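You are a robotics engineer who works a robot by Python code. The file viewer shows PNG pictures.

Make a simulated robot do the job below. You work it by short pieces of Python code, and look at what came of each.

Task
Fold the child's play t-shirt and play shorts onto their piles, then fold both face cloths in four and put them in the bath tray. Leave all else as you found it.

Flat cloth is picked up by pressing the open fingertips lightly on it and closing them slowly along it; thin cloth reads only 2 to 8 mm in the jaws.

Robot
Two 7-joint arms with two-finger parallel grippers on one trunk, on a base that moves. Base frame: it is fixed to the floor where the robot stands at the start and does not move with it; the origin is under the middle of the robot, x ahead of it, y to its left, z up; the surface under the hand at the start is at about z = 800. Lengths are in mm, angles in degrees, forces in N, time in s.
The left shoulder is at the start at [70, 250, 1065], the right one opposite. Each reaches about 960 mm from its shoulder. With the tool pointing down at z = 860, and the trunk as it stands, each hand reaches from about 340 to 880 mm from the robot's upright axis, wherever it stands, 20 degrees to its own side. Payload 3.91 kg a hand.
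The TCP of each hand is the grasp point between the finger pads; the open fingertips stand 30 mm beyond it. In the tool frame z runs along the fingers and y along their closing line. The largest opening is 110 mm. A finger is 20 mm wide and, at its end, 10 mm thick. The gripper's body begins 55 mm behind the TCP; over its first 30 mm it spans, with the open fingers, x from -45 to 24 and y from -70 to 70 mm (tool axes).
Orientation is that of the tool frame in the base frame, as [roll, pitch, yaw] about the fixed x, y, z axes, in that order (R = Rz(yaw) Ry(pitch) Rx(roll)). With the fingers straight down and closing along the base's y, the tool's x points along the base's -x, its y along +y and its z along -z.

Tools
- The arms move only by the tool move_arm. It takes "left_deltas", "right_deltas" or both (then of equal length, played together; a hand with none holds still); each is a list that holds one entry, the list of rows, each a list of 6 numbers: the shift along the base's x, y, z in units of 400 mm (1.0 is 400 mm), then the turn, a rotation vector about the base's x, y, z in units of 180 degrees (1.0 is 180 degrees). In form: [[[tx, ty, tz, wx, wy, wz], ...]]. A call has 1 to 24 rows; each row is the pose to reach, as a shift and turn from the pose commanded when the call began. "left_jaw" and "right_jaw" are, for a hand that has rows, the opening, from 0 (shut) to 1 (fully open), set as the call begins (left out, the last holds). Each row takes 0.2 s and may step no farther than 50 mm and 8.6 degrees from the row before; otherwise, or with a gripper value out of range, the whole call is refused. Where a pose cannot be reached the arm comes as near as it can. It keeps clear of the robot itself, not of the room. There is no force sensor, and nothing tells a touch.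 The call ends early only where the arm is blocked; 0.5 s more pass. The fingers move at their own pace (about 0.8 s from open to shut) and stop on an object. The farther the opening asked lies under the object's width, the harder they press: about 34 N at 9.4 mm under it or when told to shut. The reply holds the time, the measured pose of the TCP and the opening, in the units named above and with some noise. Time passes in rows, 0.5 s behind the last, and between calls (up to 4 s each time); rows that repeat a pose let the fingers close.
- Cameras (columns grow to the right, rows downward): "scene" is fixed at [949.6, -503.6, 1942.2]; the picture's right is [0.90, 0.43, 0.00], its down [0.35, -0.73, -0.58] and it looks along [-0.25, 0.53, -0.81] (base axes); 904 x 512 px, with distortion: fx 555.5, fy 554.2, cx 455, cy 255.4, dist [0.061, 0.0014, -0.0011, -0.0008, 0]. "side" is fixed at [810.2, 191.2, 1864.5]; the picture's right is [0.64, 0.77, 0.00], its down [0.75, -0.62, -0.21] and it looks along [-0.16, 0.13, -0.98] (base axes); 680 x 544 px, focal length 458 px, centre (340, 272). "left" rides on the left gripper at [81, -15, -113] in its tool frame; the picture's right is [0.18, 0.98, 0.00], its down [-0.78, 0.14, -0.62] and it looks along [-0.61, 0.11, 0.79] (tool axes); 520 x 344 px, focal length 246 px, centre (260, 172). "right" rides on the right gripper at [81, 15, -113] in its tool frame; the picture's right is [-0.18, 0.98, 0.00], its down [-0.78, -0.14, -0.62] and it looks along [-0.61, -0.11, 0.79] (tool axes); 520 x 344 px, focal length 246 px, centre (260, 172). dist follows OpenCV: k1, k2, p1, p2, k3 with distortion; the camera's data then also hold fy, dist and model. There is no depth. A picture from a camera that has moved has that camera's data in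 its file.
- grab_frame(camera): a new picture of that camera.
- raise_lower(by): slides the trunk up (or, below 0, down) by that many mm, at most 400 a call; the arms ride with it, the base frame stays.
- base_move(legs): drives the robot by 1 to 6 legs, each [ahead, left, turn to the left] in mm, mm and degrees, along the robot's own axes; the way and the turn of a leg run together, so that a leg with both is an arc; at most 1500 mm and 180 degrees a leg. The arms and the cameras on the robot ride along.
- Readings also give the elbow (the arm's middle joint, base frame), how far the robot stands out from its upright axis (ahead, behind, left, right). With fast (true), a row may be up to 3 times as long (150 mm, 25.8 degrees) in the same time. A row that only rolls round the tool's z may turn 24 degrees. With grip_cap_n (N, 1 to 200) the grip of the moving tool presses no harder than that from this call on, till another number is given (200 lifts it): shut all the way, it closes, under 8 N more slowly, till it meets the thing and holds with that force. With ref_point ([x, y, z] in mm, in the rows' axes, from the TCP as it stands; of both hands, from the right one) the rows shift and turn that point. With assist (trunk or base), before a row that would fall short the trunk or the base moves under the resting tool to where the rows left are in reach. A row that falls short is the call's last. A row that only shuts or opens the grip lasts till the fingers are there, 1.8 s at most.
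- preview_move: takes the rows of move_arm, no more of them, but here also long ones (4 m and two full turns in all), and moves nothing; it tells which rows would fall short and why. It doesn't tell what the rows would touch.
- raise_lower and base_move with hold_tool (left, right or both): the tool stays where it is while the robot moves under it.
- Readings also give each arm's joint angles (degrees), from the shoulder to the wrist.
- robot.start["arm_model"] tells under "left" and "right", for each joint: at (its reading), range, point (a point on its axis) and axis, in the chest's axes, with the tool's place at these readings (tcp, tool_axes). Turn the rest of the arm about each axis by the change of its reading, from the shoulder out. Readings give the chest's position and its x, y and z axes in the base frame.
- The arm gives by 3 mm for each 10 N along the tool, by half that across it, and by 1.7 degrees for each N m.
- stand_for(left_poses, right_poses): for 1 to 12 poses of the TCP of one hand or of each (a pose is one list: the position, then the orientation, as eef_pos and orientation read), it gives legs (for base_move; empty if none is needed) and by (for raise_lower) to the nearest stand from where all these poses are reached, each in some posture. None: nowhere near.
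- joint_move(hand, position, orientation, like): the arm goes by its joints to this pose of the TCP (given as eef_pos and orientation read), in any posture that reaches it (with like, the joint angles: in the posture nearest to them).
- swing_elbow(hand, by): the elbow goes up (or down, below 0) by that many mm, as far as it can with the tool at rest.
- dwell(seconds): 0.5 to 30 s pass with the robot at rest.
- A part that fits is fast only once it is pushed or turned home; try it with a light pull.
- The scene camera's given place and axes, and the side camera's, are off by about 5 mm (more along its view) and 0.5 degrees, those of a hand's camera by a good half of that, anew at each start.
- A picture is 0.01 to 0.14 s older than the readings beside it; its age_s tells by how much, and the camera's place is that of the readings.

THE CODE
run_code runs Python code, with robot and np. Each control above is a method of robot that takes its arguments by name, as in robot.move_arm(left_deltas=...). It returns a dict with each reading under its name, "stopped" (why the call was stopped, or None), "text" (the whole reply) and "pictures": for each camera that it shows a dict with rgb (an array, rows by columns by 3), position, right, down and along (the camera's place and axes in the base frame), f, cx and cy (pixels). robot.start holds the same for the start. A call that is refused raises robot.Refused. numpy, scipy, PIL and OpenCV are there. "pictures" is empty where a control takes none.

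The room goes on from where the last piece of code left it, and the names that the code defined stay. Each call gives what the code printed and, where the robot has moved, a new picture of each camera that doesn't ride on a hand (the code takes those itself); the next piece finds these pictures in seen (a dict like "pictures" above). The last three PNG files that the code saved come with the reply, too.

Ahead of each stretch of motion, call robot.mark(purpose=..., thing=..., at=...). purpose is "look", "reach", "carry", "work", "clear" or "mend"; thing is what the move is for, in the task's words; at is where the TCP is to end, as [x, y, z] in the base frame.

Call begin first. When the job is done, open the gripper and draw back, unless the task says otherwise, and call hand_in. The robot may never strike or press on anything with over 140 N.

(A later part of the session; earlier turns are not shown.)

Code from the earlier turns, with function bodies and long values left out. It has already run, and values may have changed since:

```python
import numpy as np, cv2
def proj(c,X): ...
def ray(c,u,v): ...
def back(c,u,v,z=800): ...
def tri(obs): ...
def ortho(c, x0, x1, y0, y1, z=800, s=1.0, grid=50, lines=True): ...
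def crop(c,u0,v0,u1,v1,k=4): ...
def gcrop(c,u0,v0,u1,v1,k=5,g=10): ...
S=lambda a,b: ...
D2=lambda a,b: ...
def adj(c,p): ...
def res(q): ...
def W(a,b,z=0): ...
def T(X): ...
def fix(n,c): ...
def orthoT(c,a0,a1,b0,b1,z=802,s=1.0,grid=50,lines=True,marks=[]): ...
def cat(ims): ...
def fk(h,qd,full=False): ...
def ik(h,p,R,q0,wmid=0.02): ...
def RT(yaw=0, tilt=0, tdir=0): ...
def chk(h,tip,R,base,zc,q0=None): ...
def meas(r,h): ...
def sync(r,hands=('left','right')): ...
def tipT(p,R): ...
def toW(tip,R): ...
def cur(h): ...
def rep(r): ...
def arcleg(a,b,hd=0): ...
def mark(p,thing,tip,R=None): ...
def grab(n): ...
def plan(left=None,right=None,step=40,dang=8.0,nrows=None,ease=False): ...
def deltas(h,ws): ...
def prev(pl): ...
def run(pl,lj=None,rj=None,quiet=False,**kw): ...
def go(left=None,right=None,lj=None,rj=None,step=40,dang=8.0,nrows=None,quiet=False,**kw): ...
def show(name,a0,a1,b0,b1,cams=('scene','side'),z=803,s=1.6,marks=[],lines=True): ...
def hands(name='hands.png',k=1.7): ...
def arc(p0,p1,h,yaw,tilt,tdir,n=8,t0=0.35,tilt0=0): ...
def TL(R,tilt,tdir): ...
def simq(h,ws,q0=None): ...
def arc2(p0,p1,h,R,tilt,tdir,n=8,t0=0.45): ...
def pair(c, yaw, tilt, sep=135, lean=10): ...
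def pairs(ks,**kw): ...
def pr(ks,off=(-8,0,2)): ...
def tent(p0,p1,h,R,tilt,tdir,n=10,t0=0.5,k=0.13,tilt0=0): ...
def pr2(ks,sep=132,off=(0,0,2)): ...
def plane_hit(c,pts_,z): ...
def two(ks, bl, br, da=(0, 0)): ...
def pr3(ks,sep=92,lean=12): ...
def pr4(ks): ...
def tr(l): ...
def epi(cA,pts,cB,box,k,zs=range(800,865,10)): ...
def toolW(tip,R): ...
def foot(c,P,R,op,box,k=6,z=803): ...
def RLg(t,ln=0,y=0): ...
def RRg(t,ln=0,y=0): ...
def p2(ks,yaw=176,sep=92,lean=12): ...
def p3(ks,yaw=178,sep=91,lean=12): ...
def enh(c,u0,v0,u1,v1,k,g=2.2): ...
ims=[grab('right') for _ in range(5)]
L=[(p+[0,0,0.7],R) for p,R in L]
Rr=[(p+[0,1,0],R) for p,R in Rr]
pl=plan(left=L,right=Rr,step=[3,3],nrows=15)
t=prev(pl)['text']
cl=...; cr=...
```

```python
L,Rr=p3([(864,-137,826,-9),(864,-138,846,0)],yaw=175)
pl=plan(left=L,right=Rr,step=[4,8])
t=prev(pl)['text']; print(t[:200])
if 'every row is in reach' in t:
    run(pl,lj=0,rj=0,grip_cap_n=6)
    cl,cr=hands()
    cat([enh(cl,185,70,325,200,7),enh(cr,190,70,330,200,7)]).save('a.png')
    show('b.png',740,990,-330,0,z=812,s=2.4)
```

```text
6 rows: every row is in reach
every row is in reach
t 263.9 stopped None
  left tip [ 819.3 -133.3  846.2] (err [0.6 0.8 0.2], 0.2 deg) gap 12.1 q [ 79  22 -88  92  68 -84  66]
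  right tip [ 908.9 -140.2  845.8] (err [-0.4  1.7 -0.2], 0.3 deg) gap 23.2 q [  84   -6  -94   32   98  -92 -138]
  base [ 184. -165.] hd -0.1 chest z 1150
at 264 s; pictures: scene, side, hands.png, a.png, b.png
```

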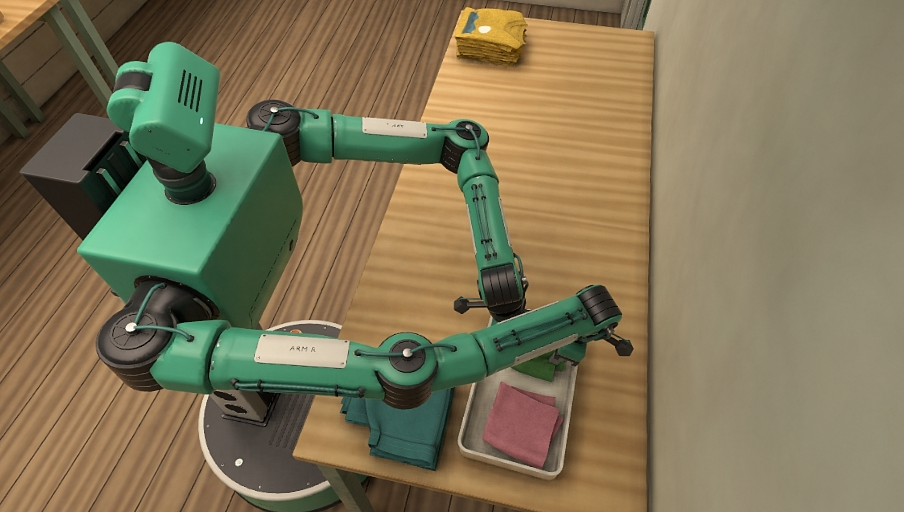

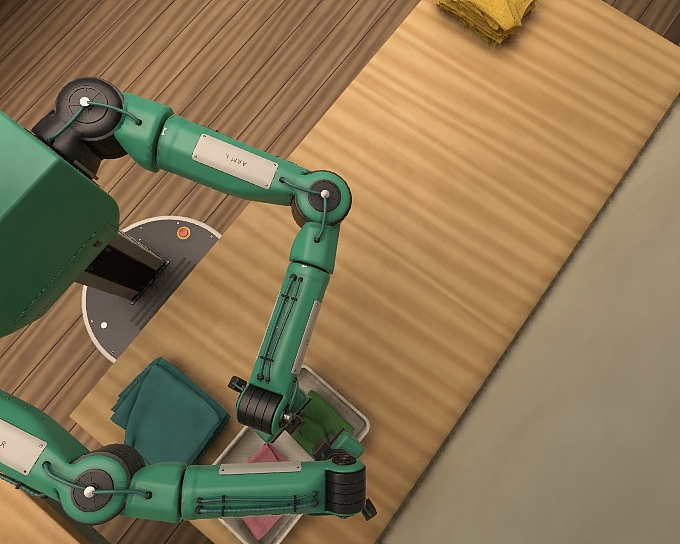

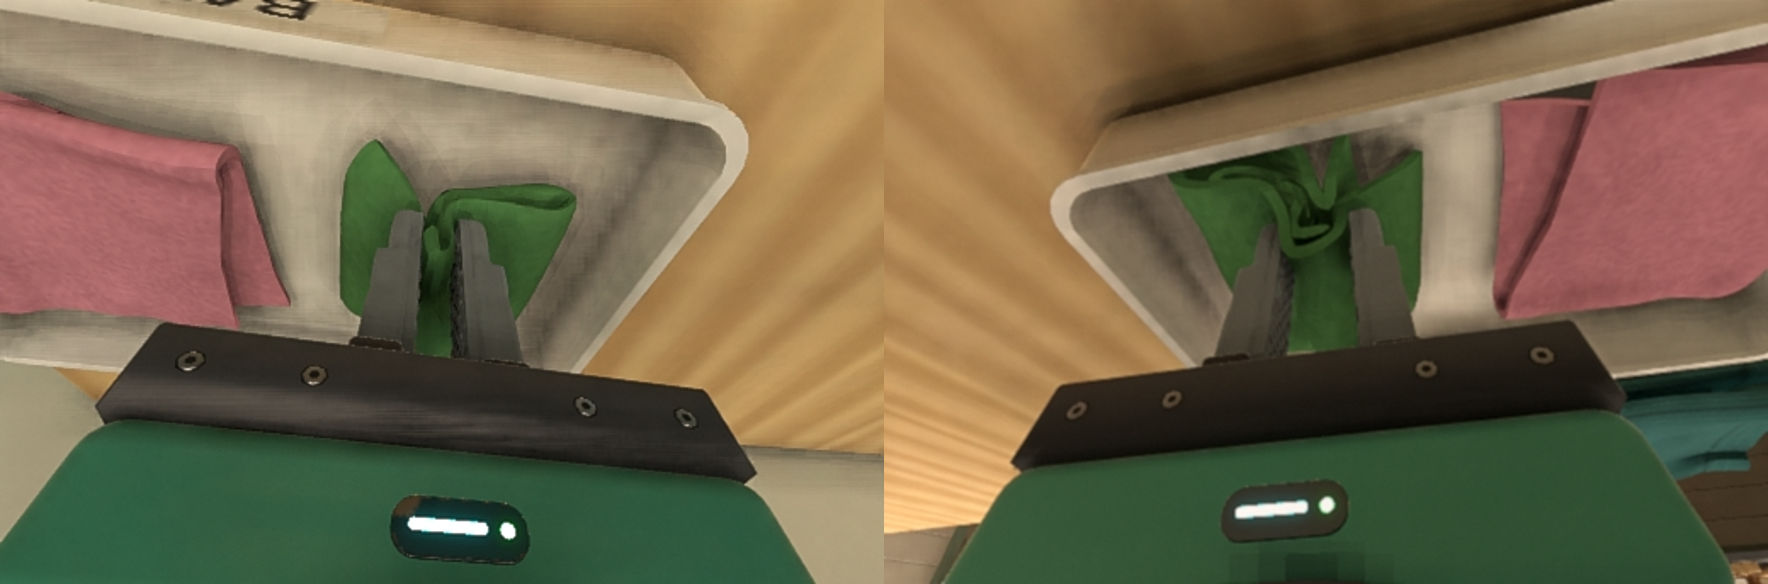

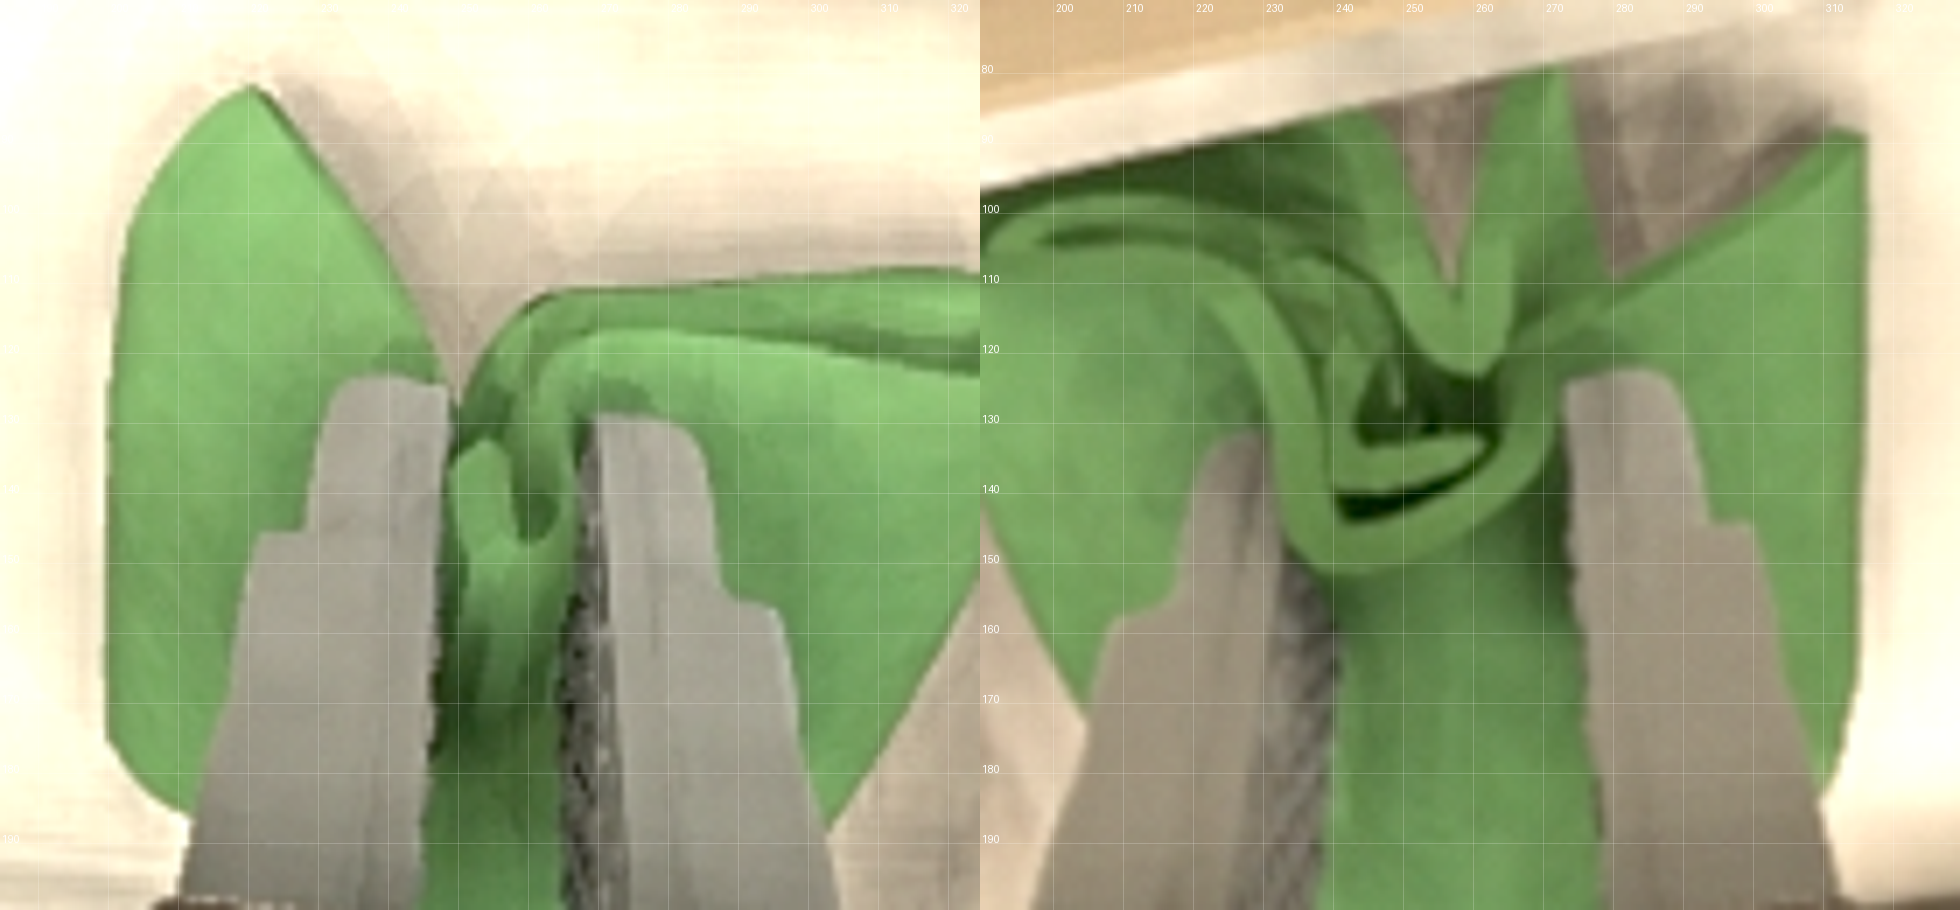

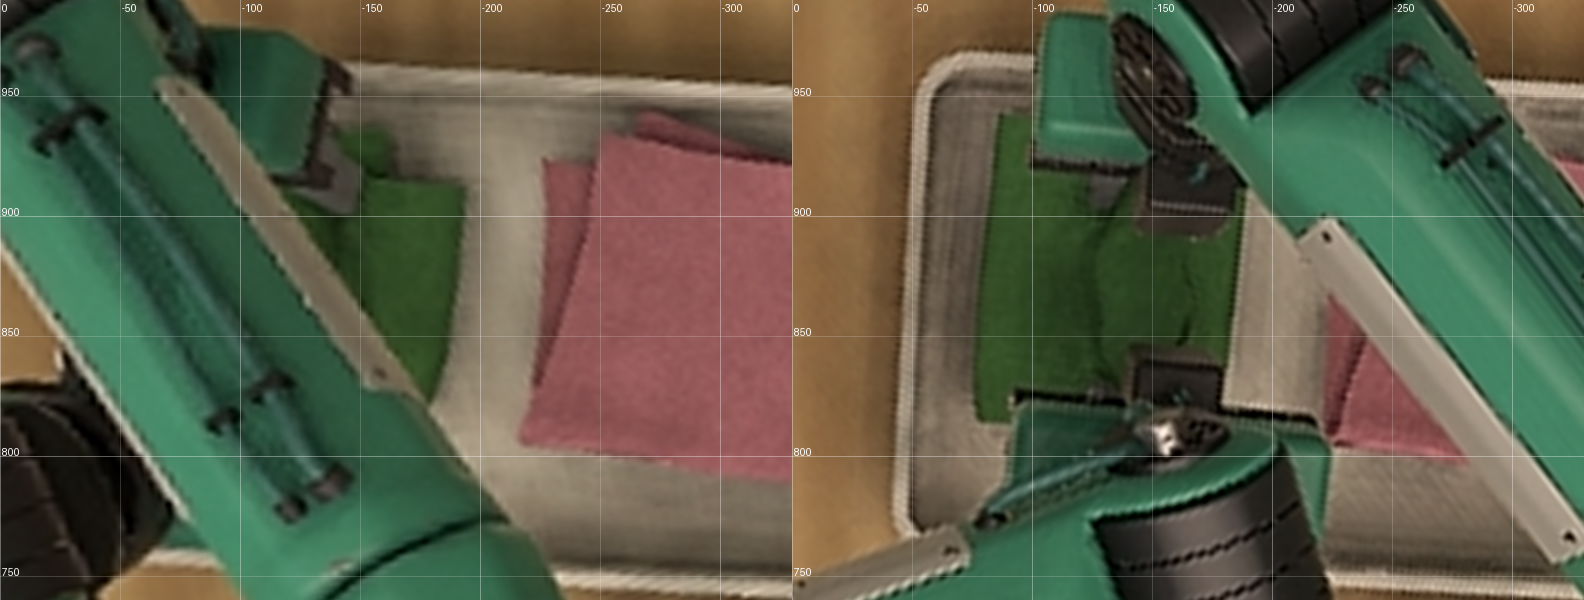

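```python
cL,cR=cur('left'),cur('right')
go(left=[cL],right=[cR],nrows=1,lj=18,rj=28)
cl,cr=hands()
cat([enh(cl,185,70,325,200,7),enh(cr,190,70,330,200,7)]).save('a.png')
```

```text
t 269.1 stopped None
  left tip [ 819.3 -133.   846.2] (err [0.6 1.  0.2], 0.1 deg) gap 18.2 q [ 79  22 -88  92  68 -84  66]
  right tip [ 909.1 -139.8  845.7] (err [-0.3  2.2 -0.3], 0.2 deg) gap 27.8 q [  84   -6  -94   31   98  -92 -138]
  base [ 184. -165.] hd -0.1 chest z 1150
at 269 s; pictures: scene, side, hands.png, a.png
```

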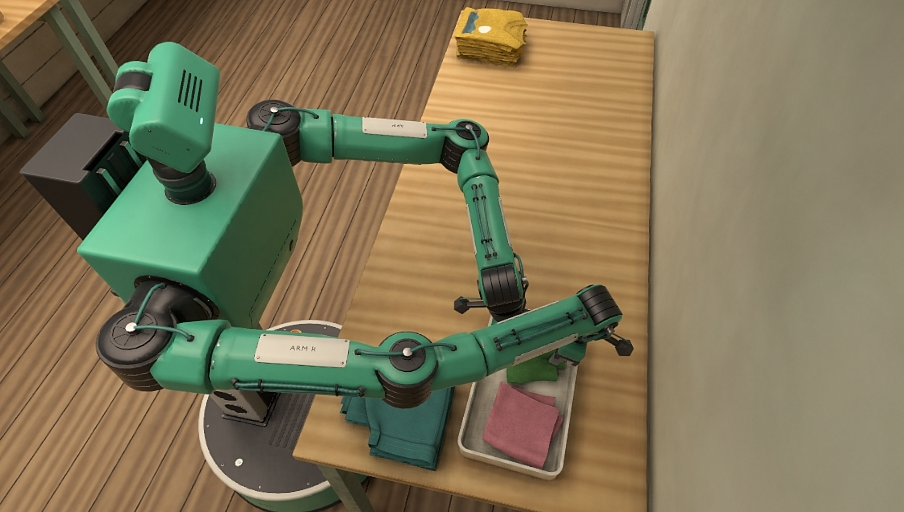

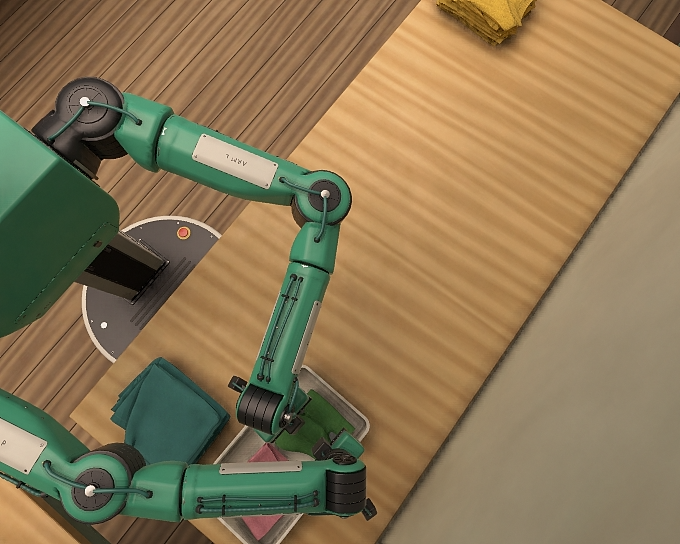

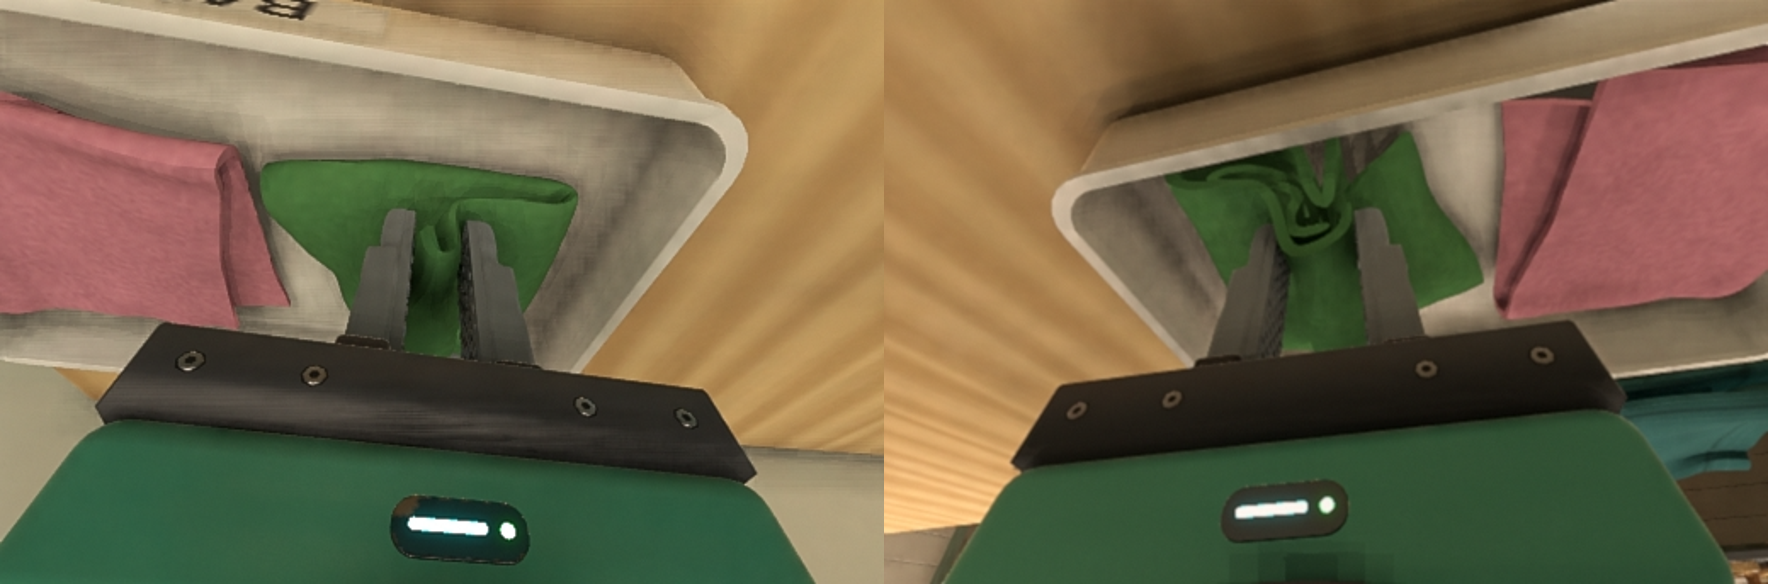

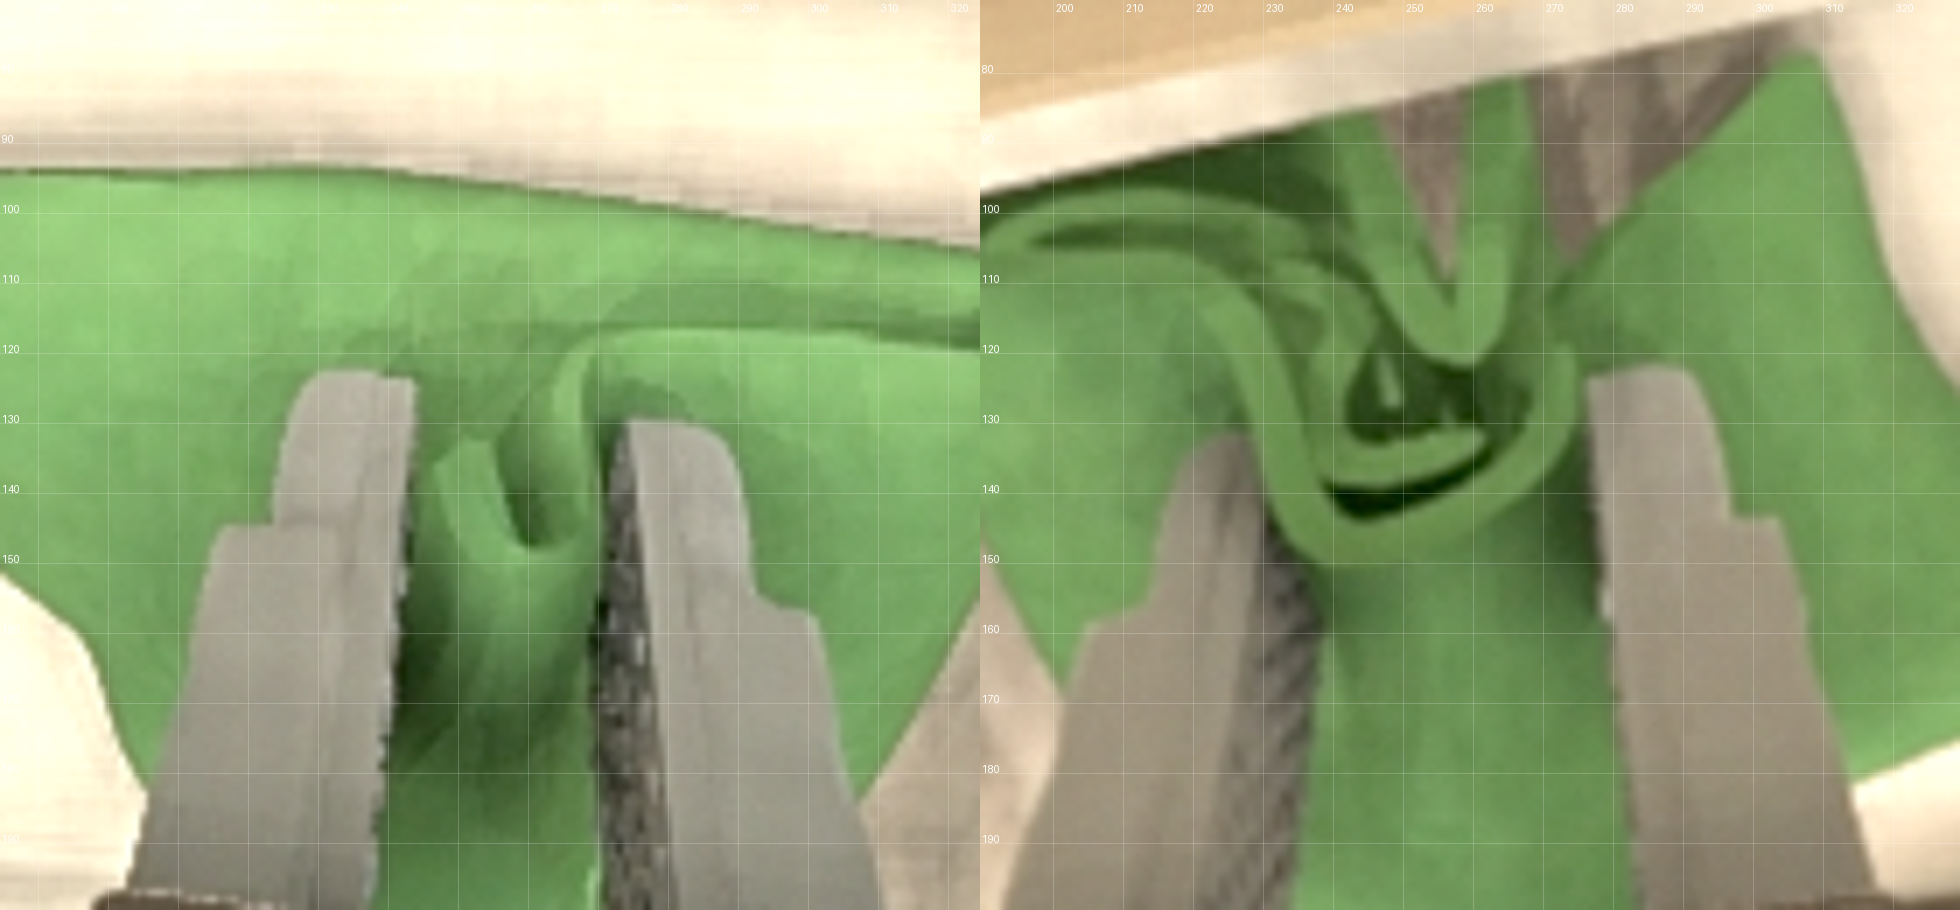

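```python
go(left=[cL],right=[cR],nrows=1,lj=0,rj=33,grip_cap_n=12)
cl,cr=hands()
cat([enh(cl,185,70,325,200,7),enh(cr,190,70,330,200,7)]).save('a.png')
```

```text
t 270.8 stopped None
  left tip [ 818.9 -134.4  845.8] (err [ 0.2 -0.4 -0.2], 0.1 deg) gap 9.6 q [ 80  22 -89  92  69 -83  67]
  right tip [ 909.1 -140.1  846.1] (err [-0.2  1.8  0.1], 0.2 deg) gap 32.9 q [  84   -6  -94   31   98  -92 -138]
  base [ 184. -165.] hd -0.1 chest z 1150
at 271 s; pictures: scene, side, hands.png, a.png
```

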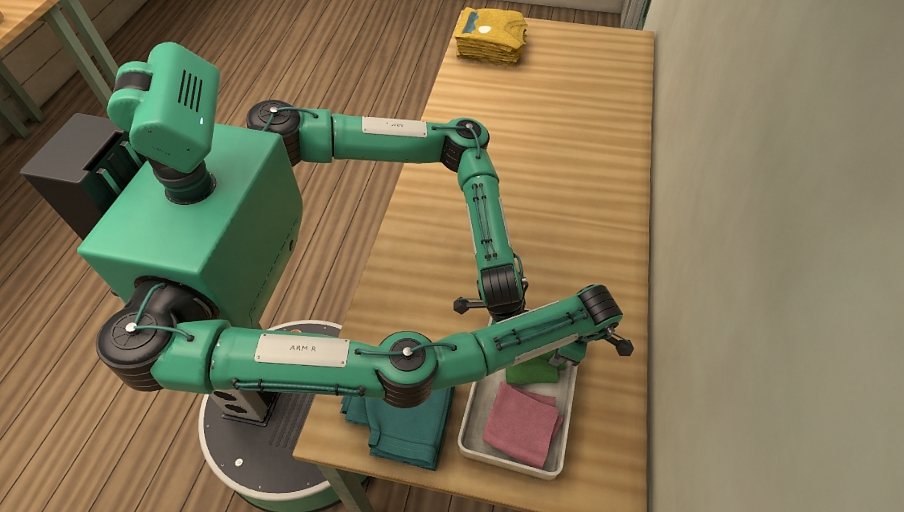

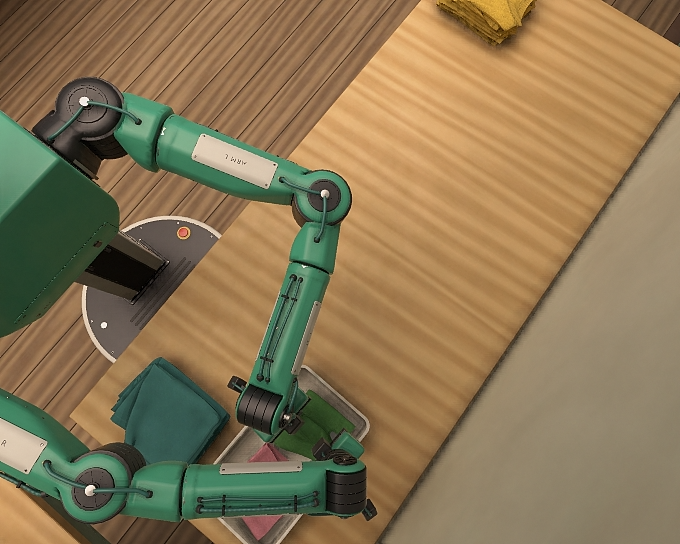

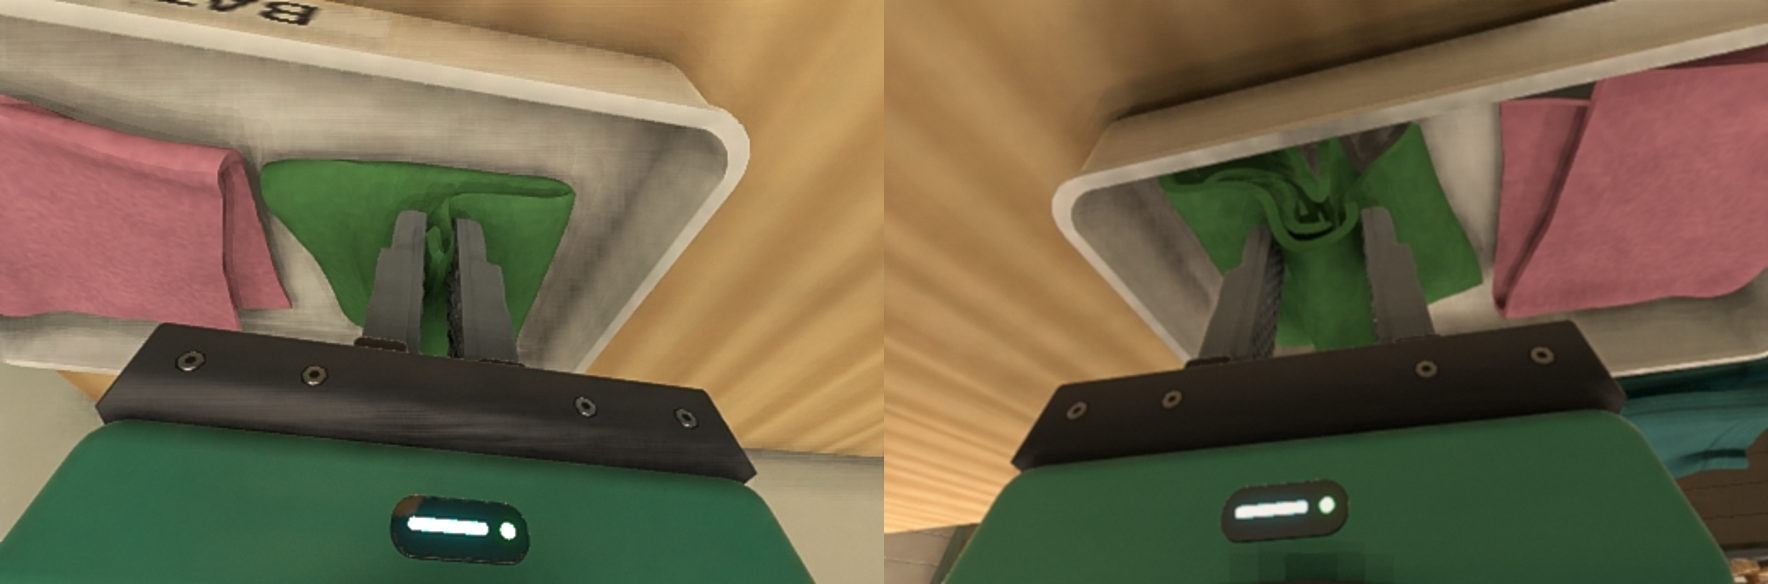

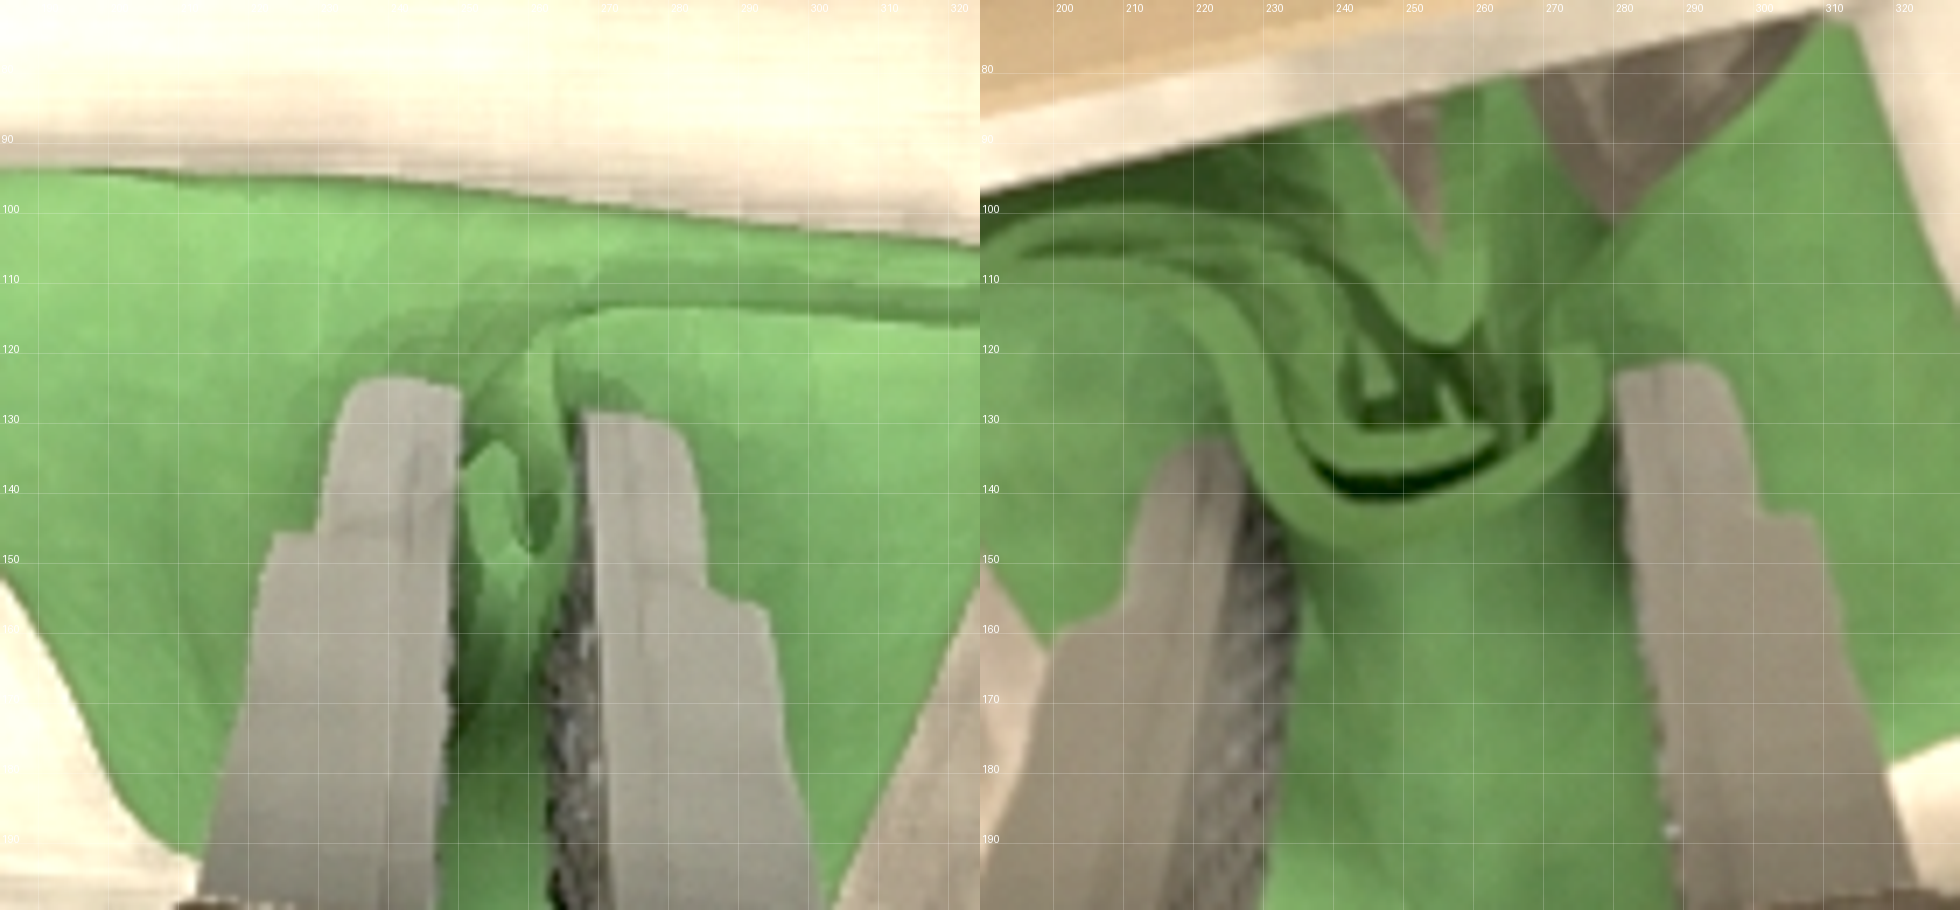

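```python
L,Rr=p3([(864,-135,855,0)],yaw=175)
go(left=L,right=Rr,nrows=2,rj=37)
cl,cr=hands()
cat([enh(cl,185,70,325,200,7),enh(cr,190,60,330,190,7)]).save('a.png')
```

```text
t 272.2 stopped None
  left tip [ 818.9 -131.3  853.5] (err [ 0.3 -0.3 -1.5], 0.0 deg) gap 9.6 q [ 80  22 -88  93  69 -84  66]
  right tip [ 908.6 -138.3  855.4] (err [-0.7  0.7  0.4], 0.3 deg) gap 36.8 q [  85   -7  -94   31   98  -93 -138]
  base [ 184. -165.] hd -0.1 chest z 1150
at 272 s; pictures: scene, side, hands.png, a.png
```

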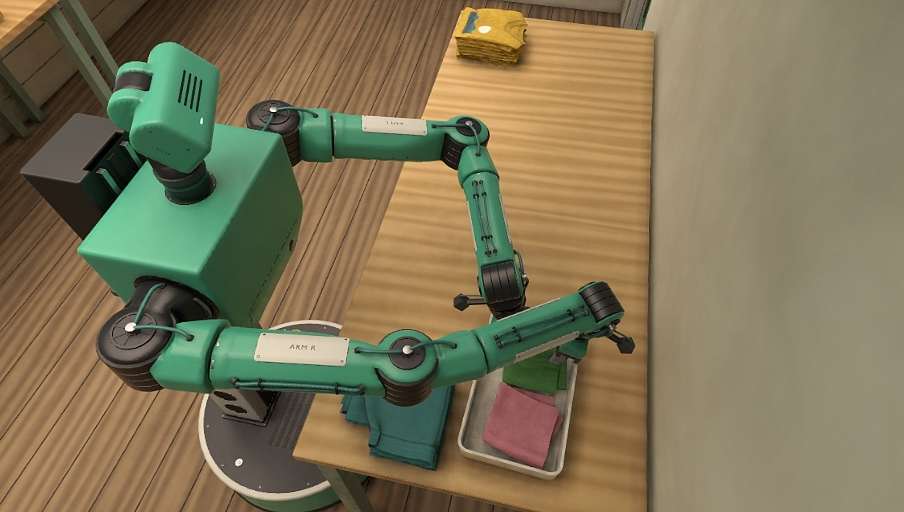

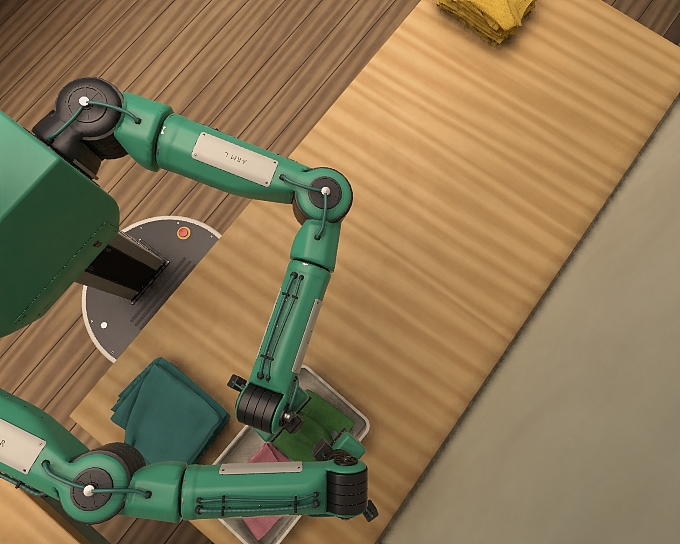

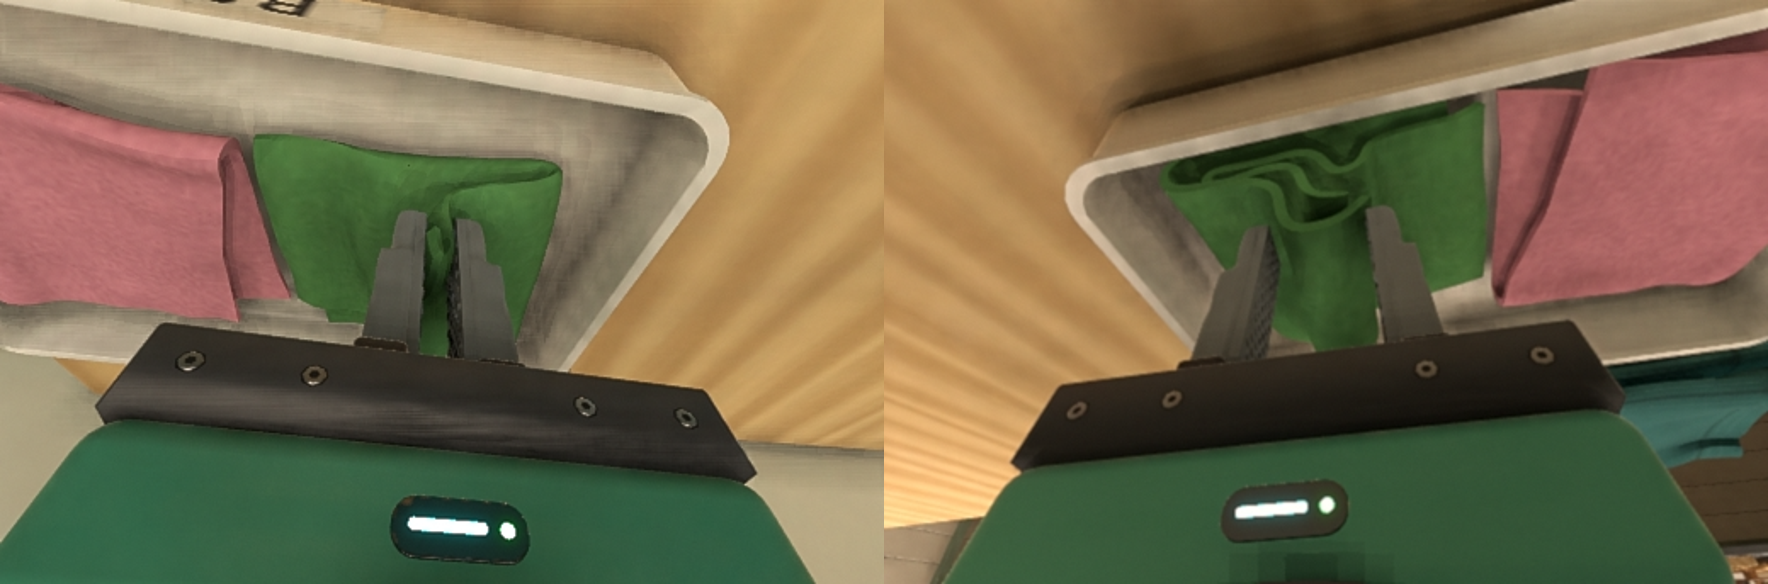

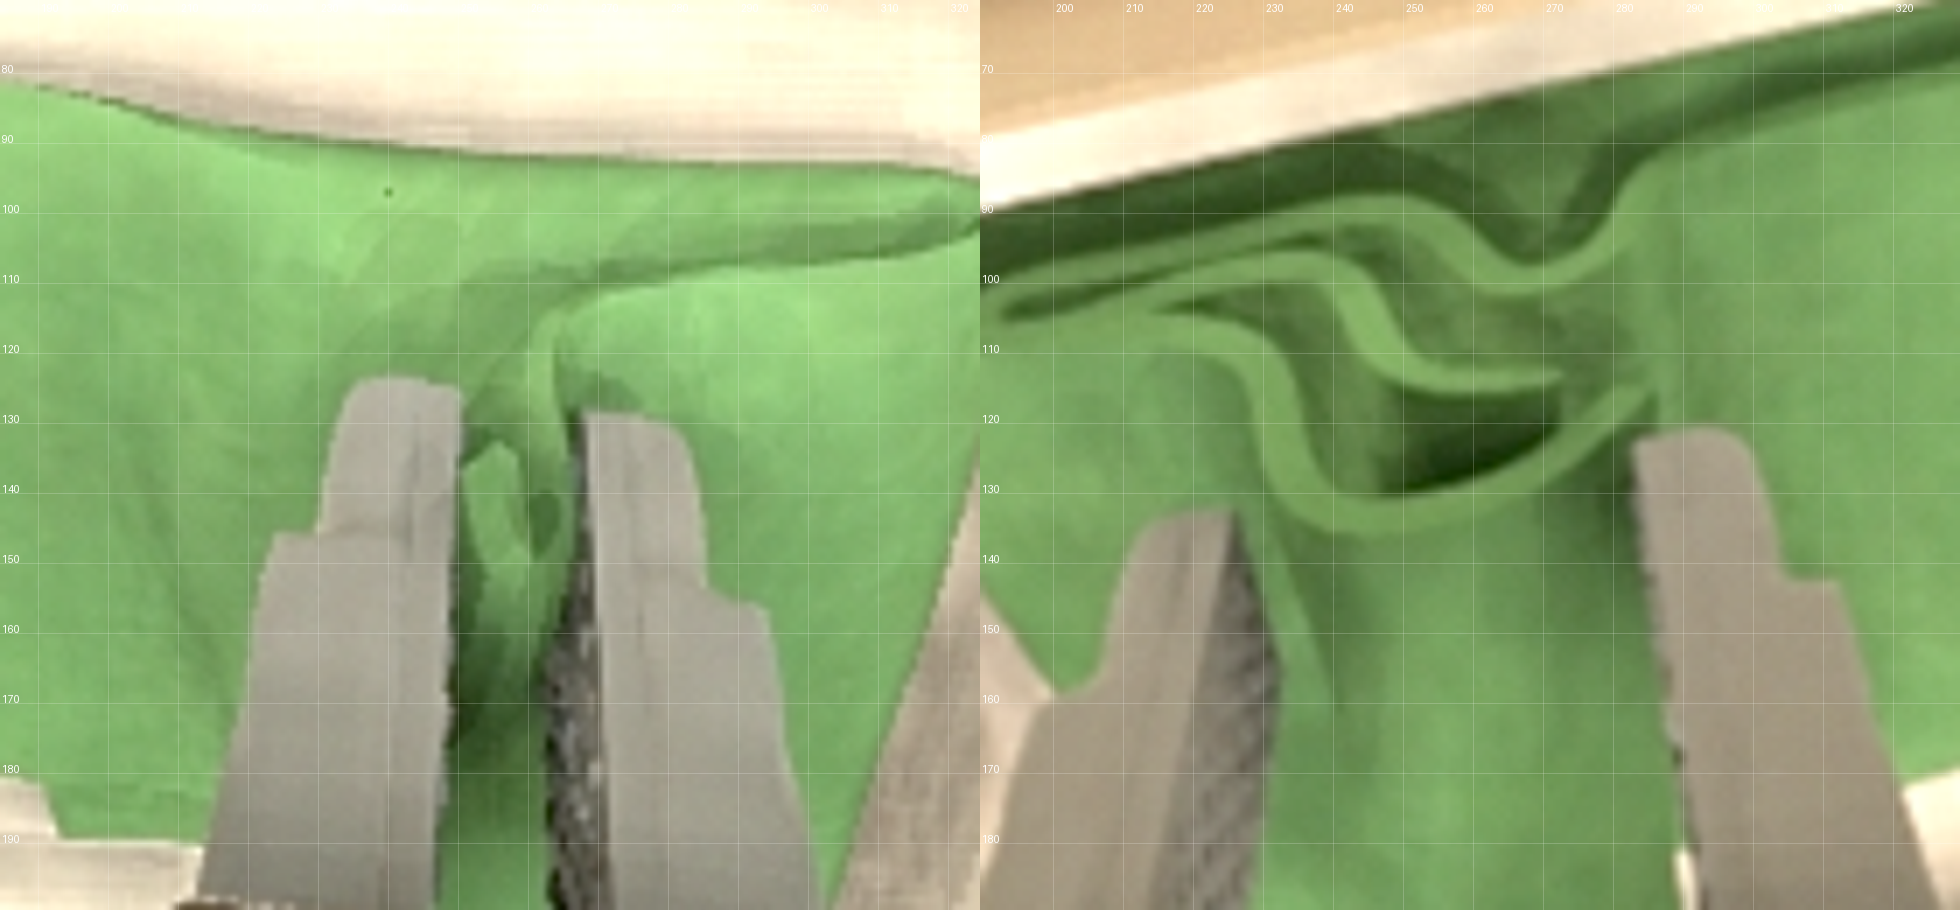

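```python
pR,RR_=cur('right')
go(right=[(pR+[0,-2,-17],RR_)],nrows=2,rj=44,quiet=True)
cr=grab('right'); a1=enh(cr,190,70,330,200,7)
go(right=[(pR+[0,1,-17],RR_)],nrows=4,rj=0,grip_cap_n=12)
cl,cr=hands()
cat([a1,enh(cr,190,70,330,200,7)]).save('a.png')
show('b.png',740,990,-330,0,z=810,s=2.4)
```

```text
t 276.4 stopped None
  left tip [ 818.9 -131.1  853.5] (err [ 0.2 -0.1 -1.5], 0.0 deg) gap 9.6 q [ 80  22 -88  93  69 -84  66]
  right tip [ 909.5 -140.5  838.4] (err [ 0.2 -2.5  0.4], 0.2 deg) gap 10.7 q [  83   -7  -94   30   97  -92 -138]
  base [ 184. -165.] hd -0.1 chest z 1150
at 276 s; pictures: scene, side, hands.png, a.png, b.png
```

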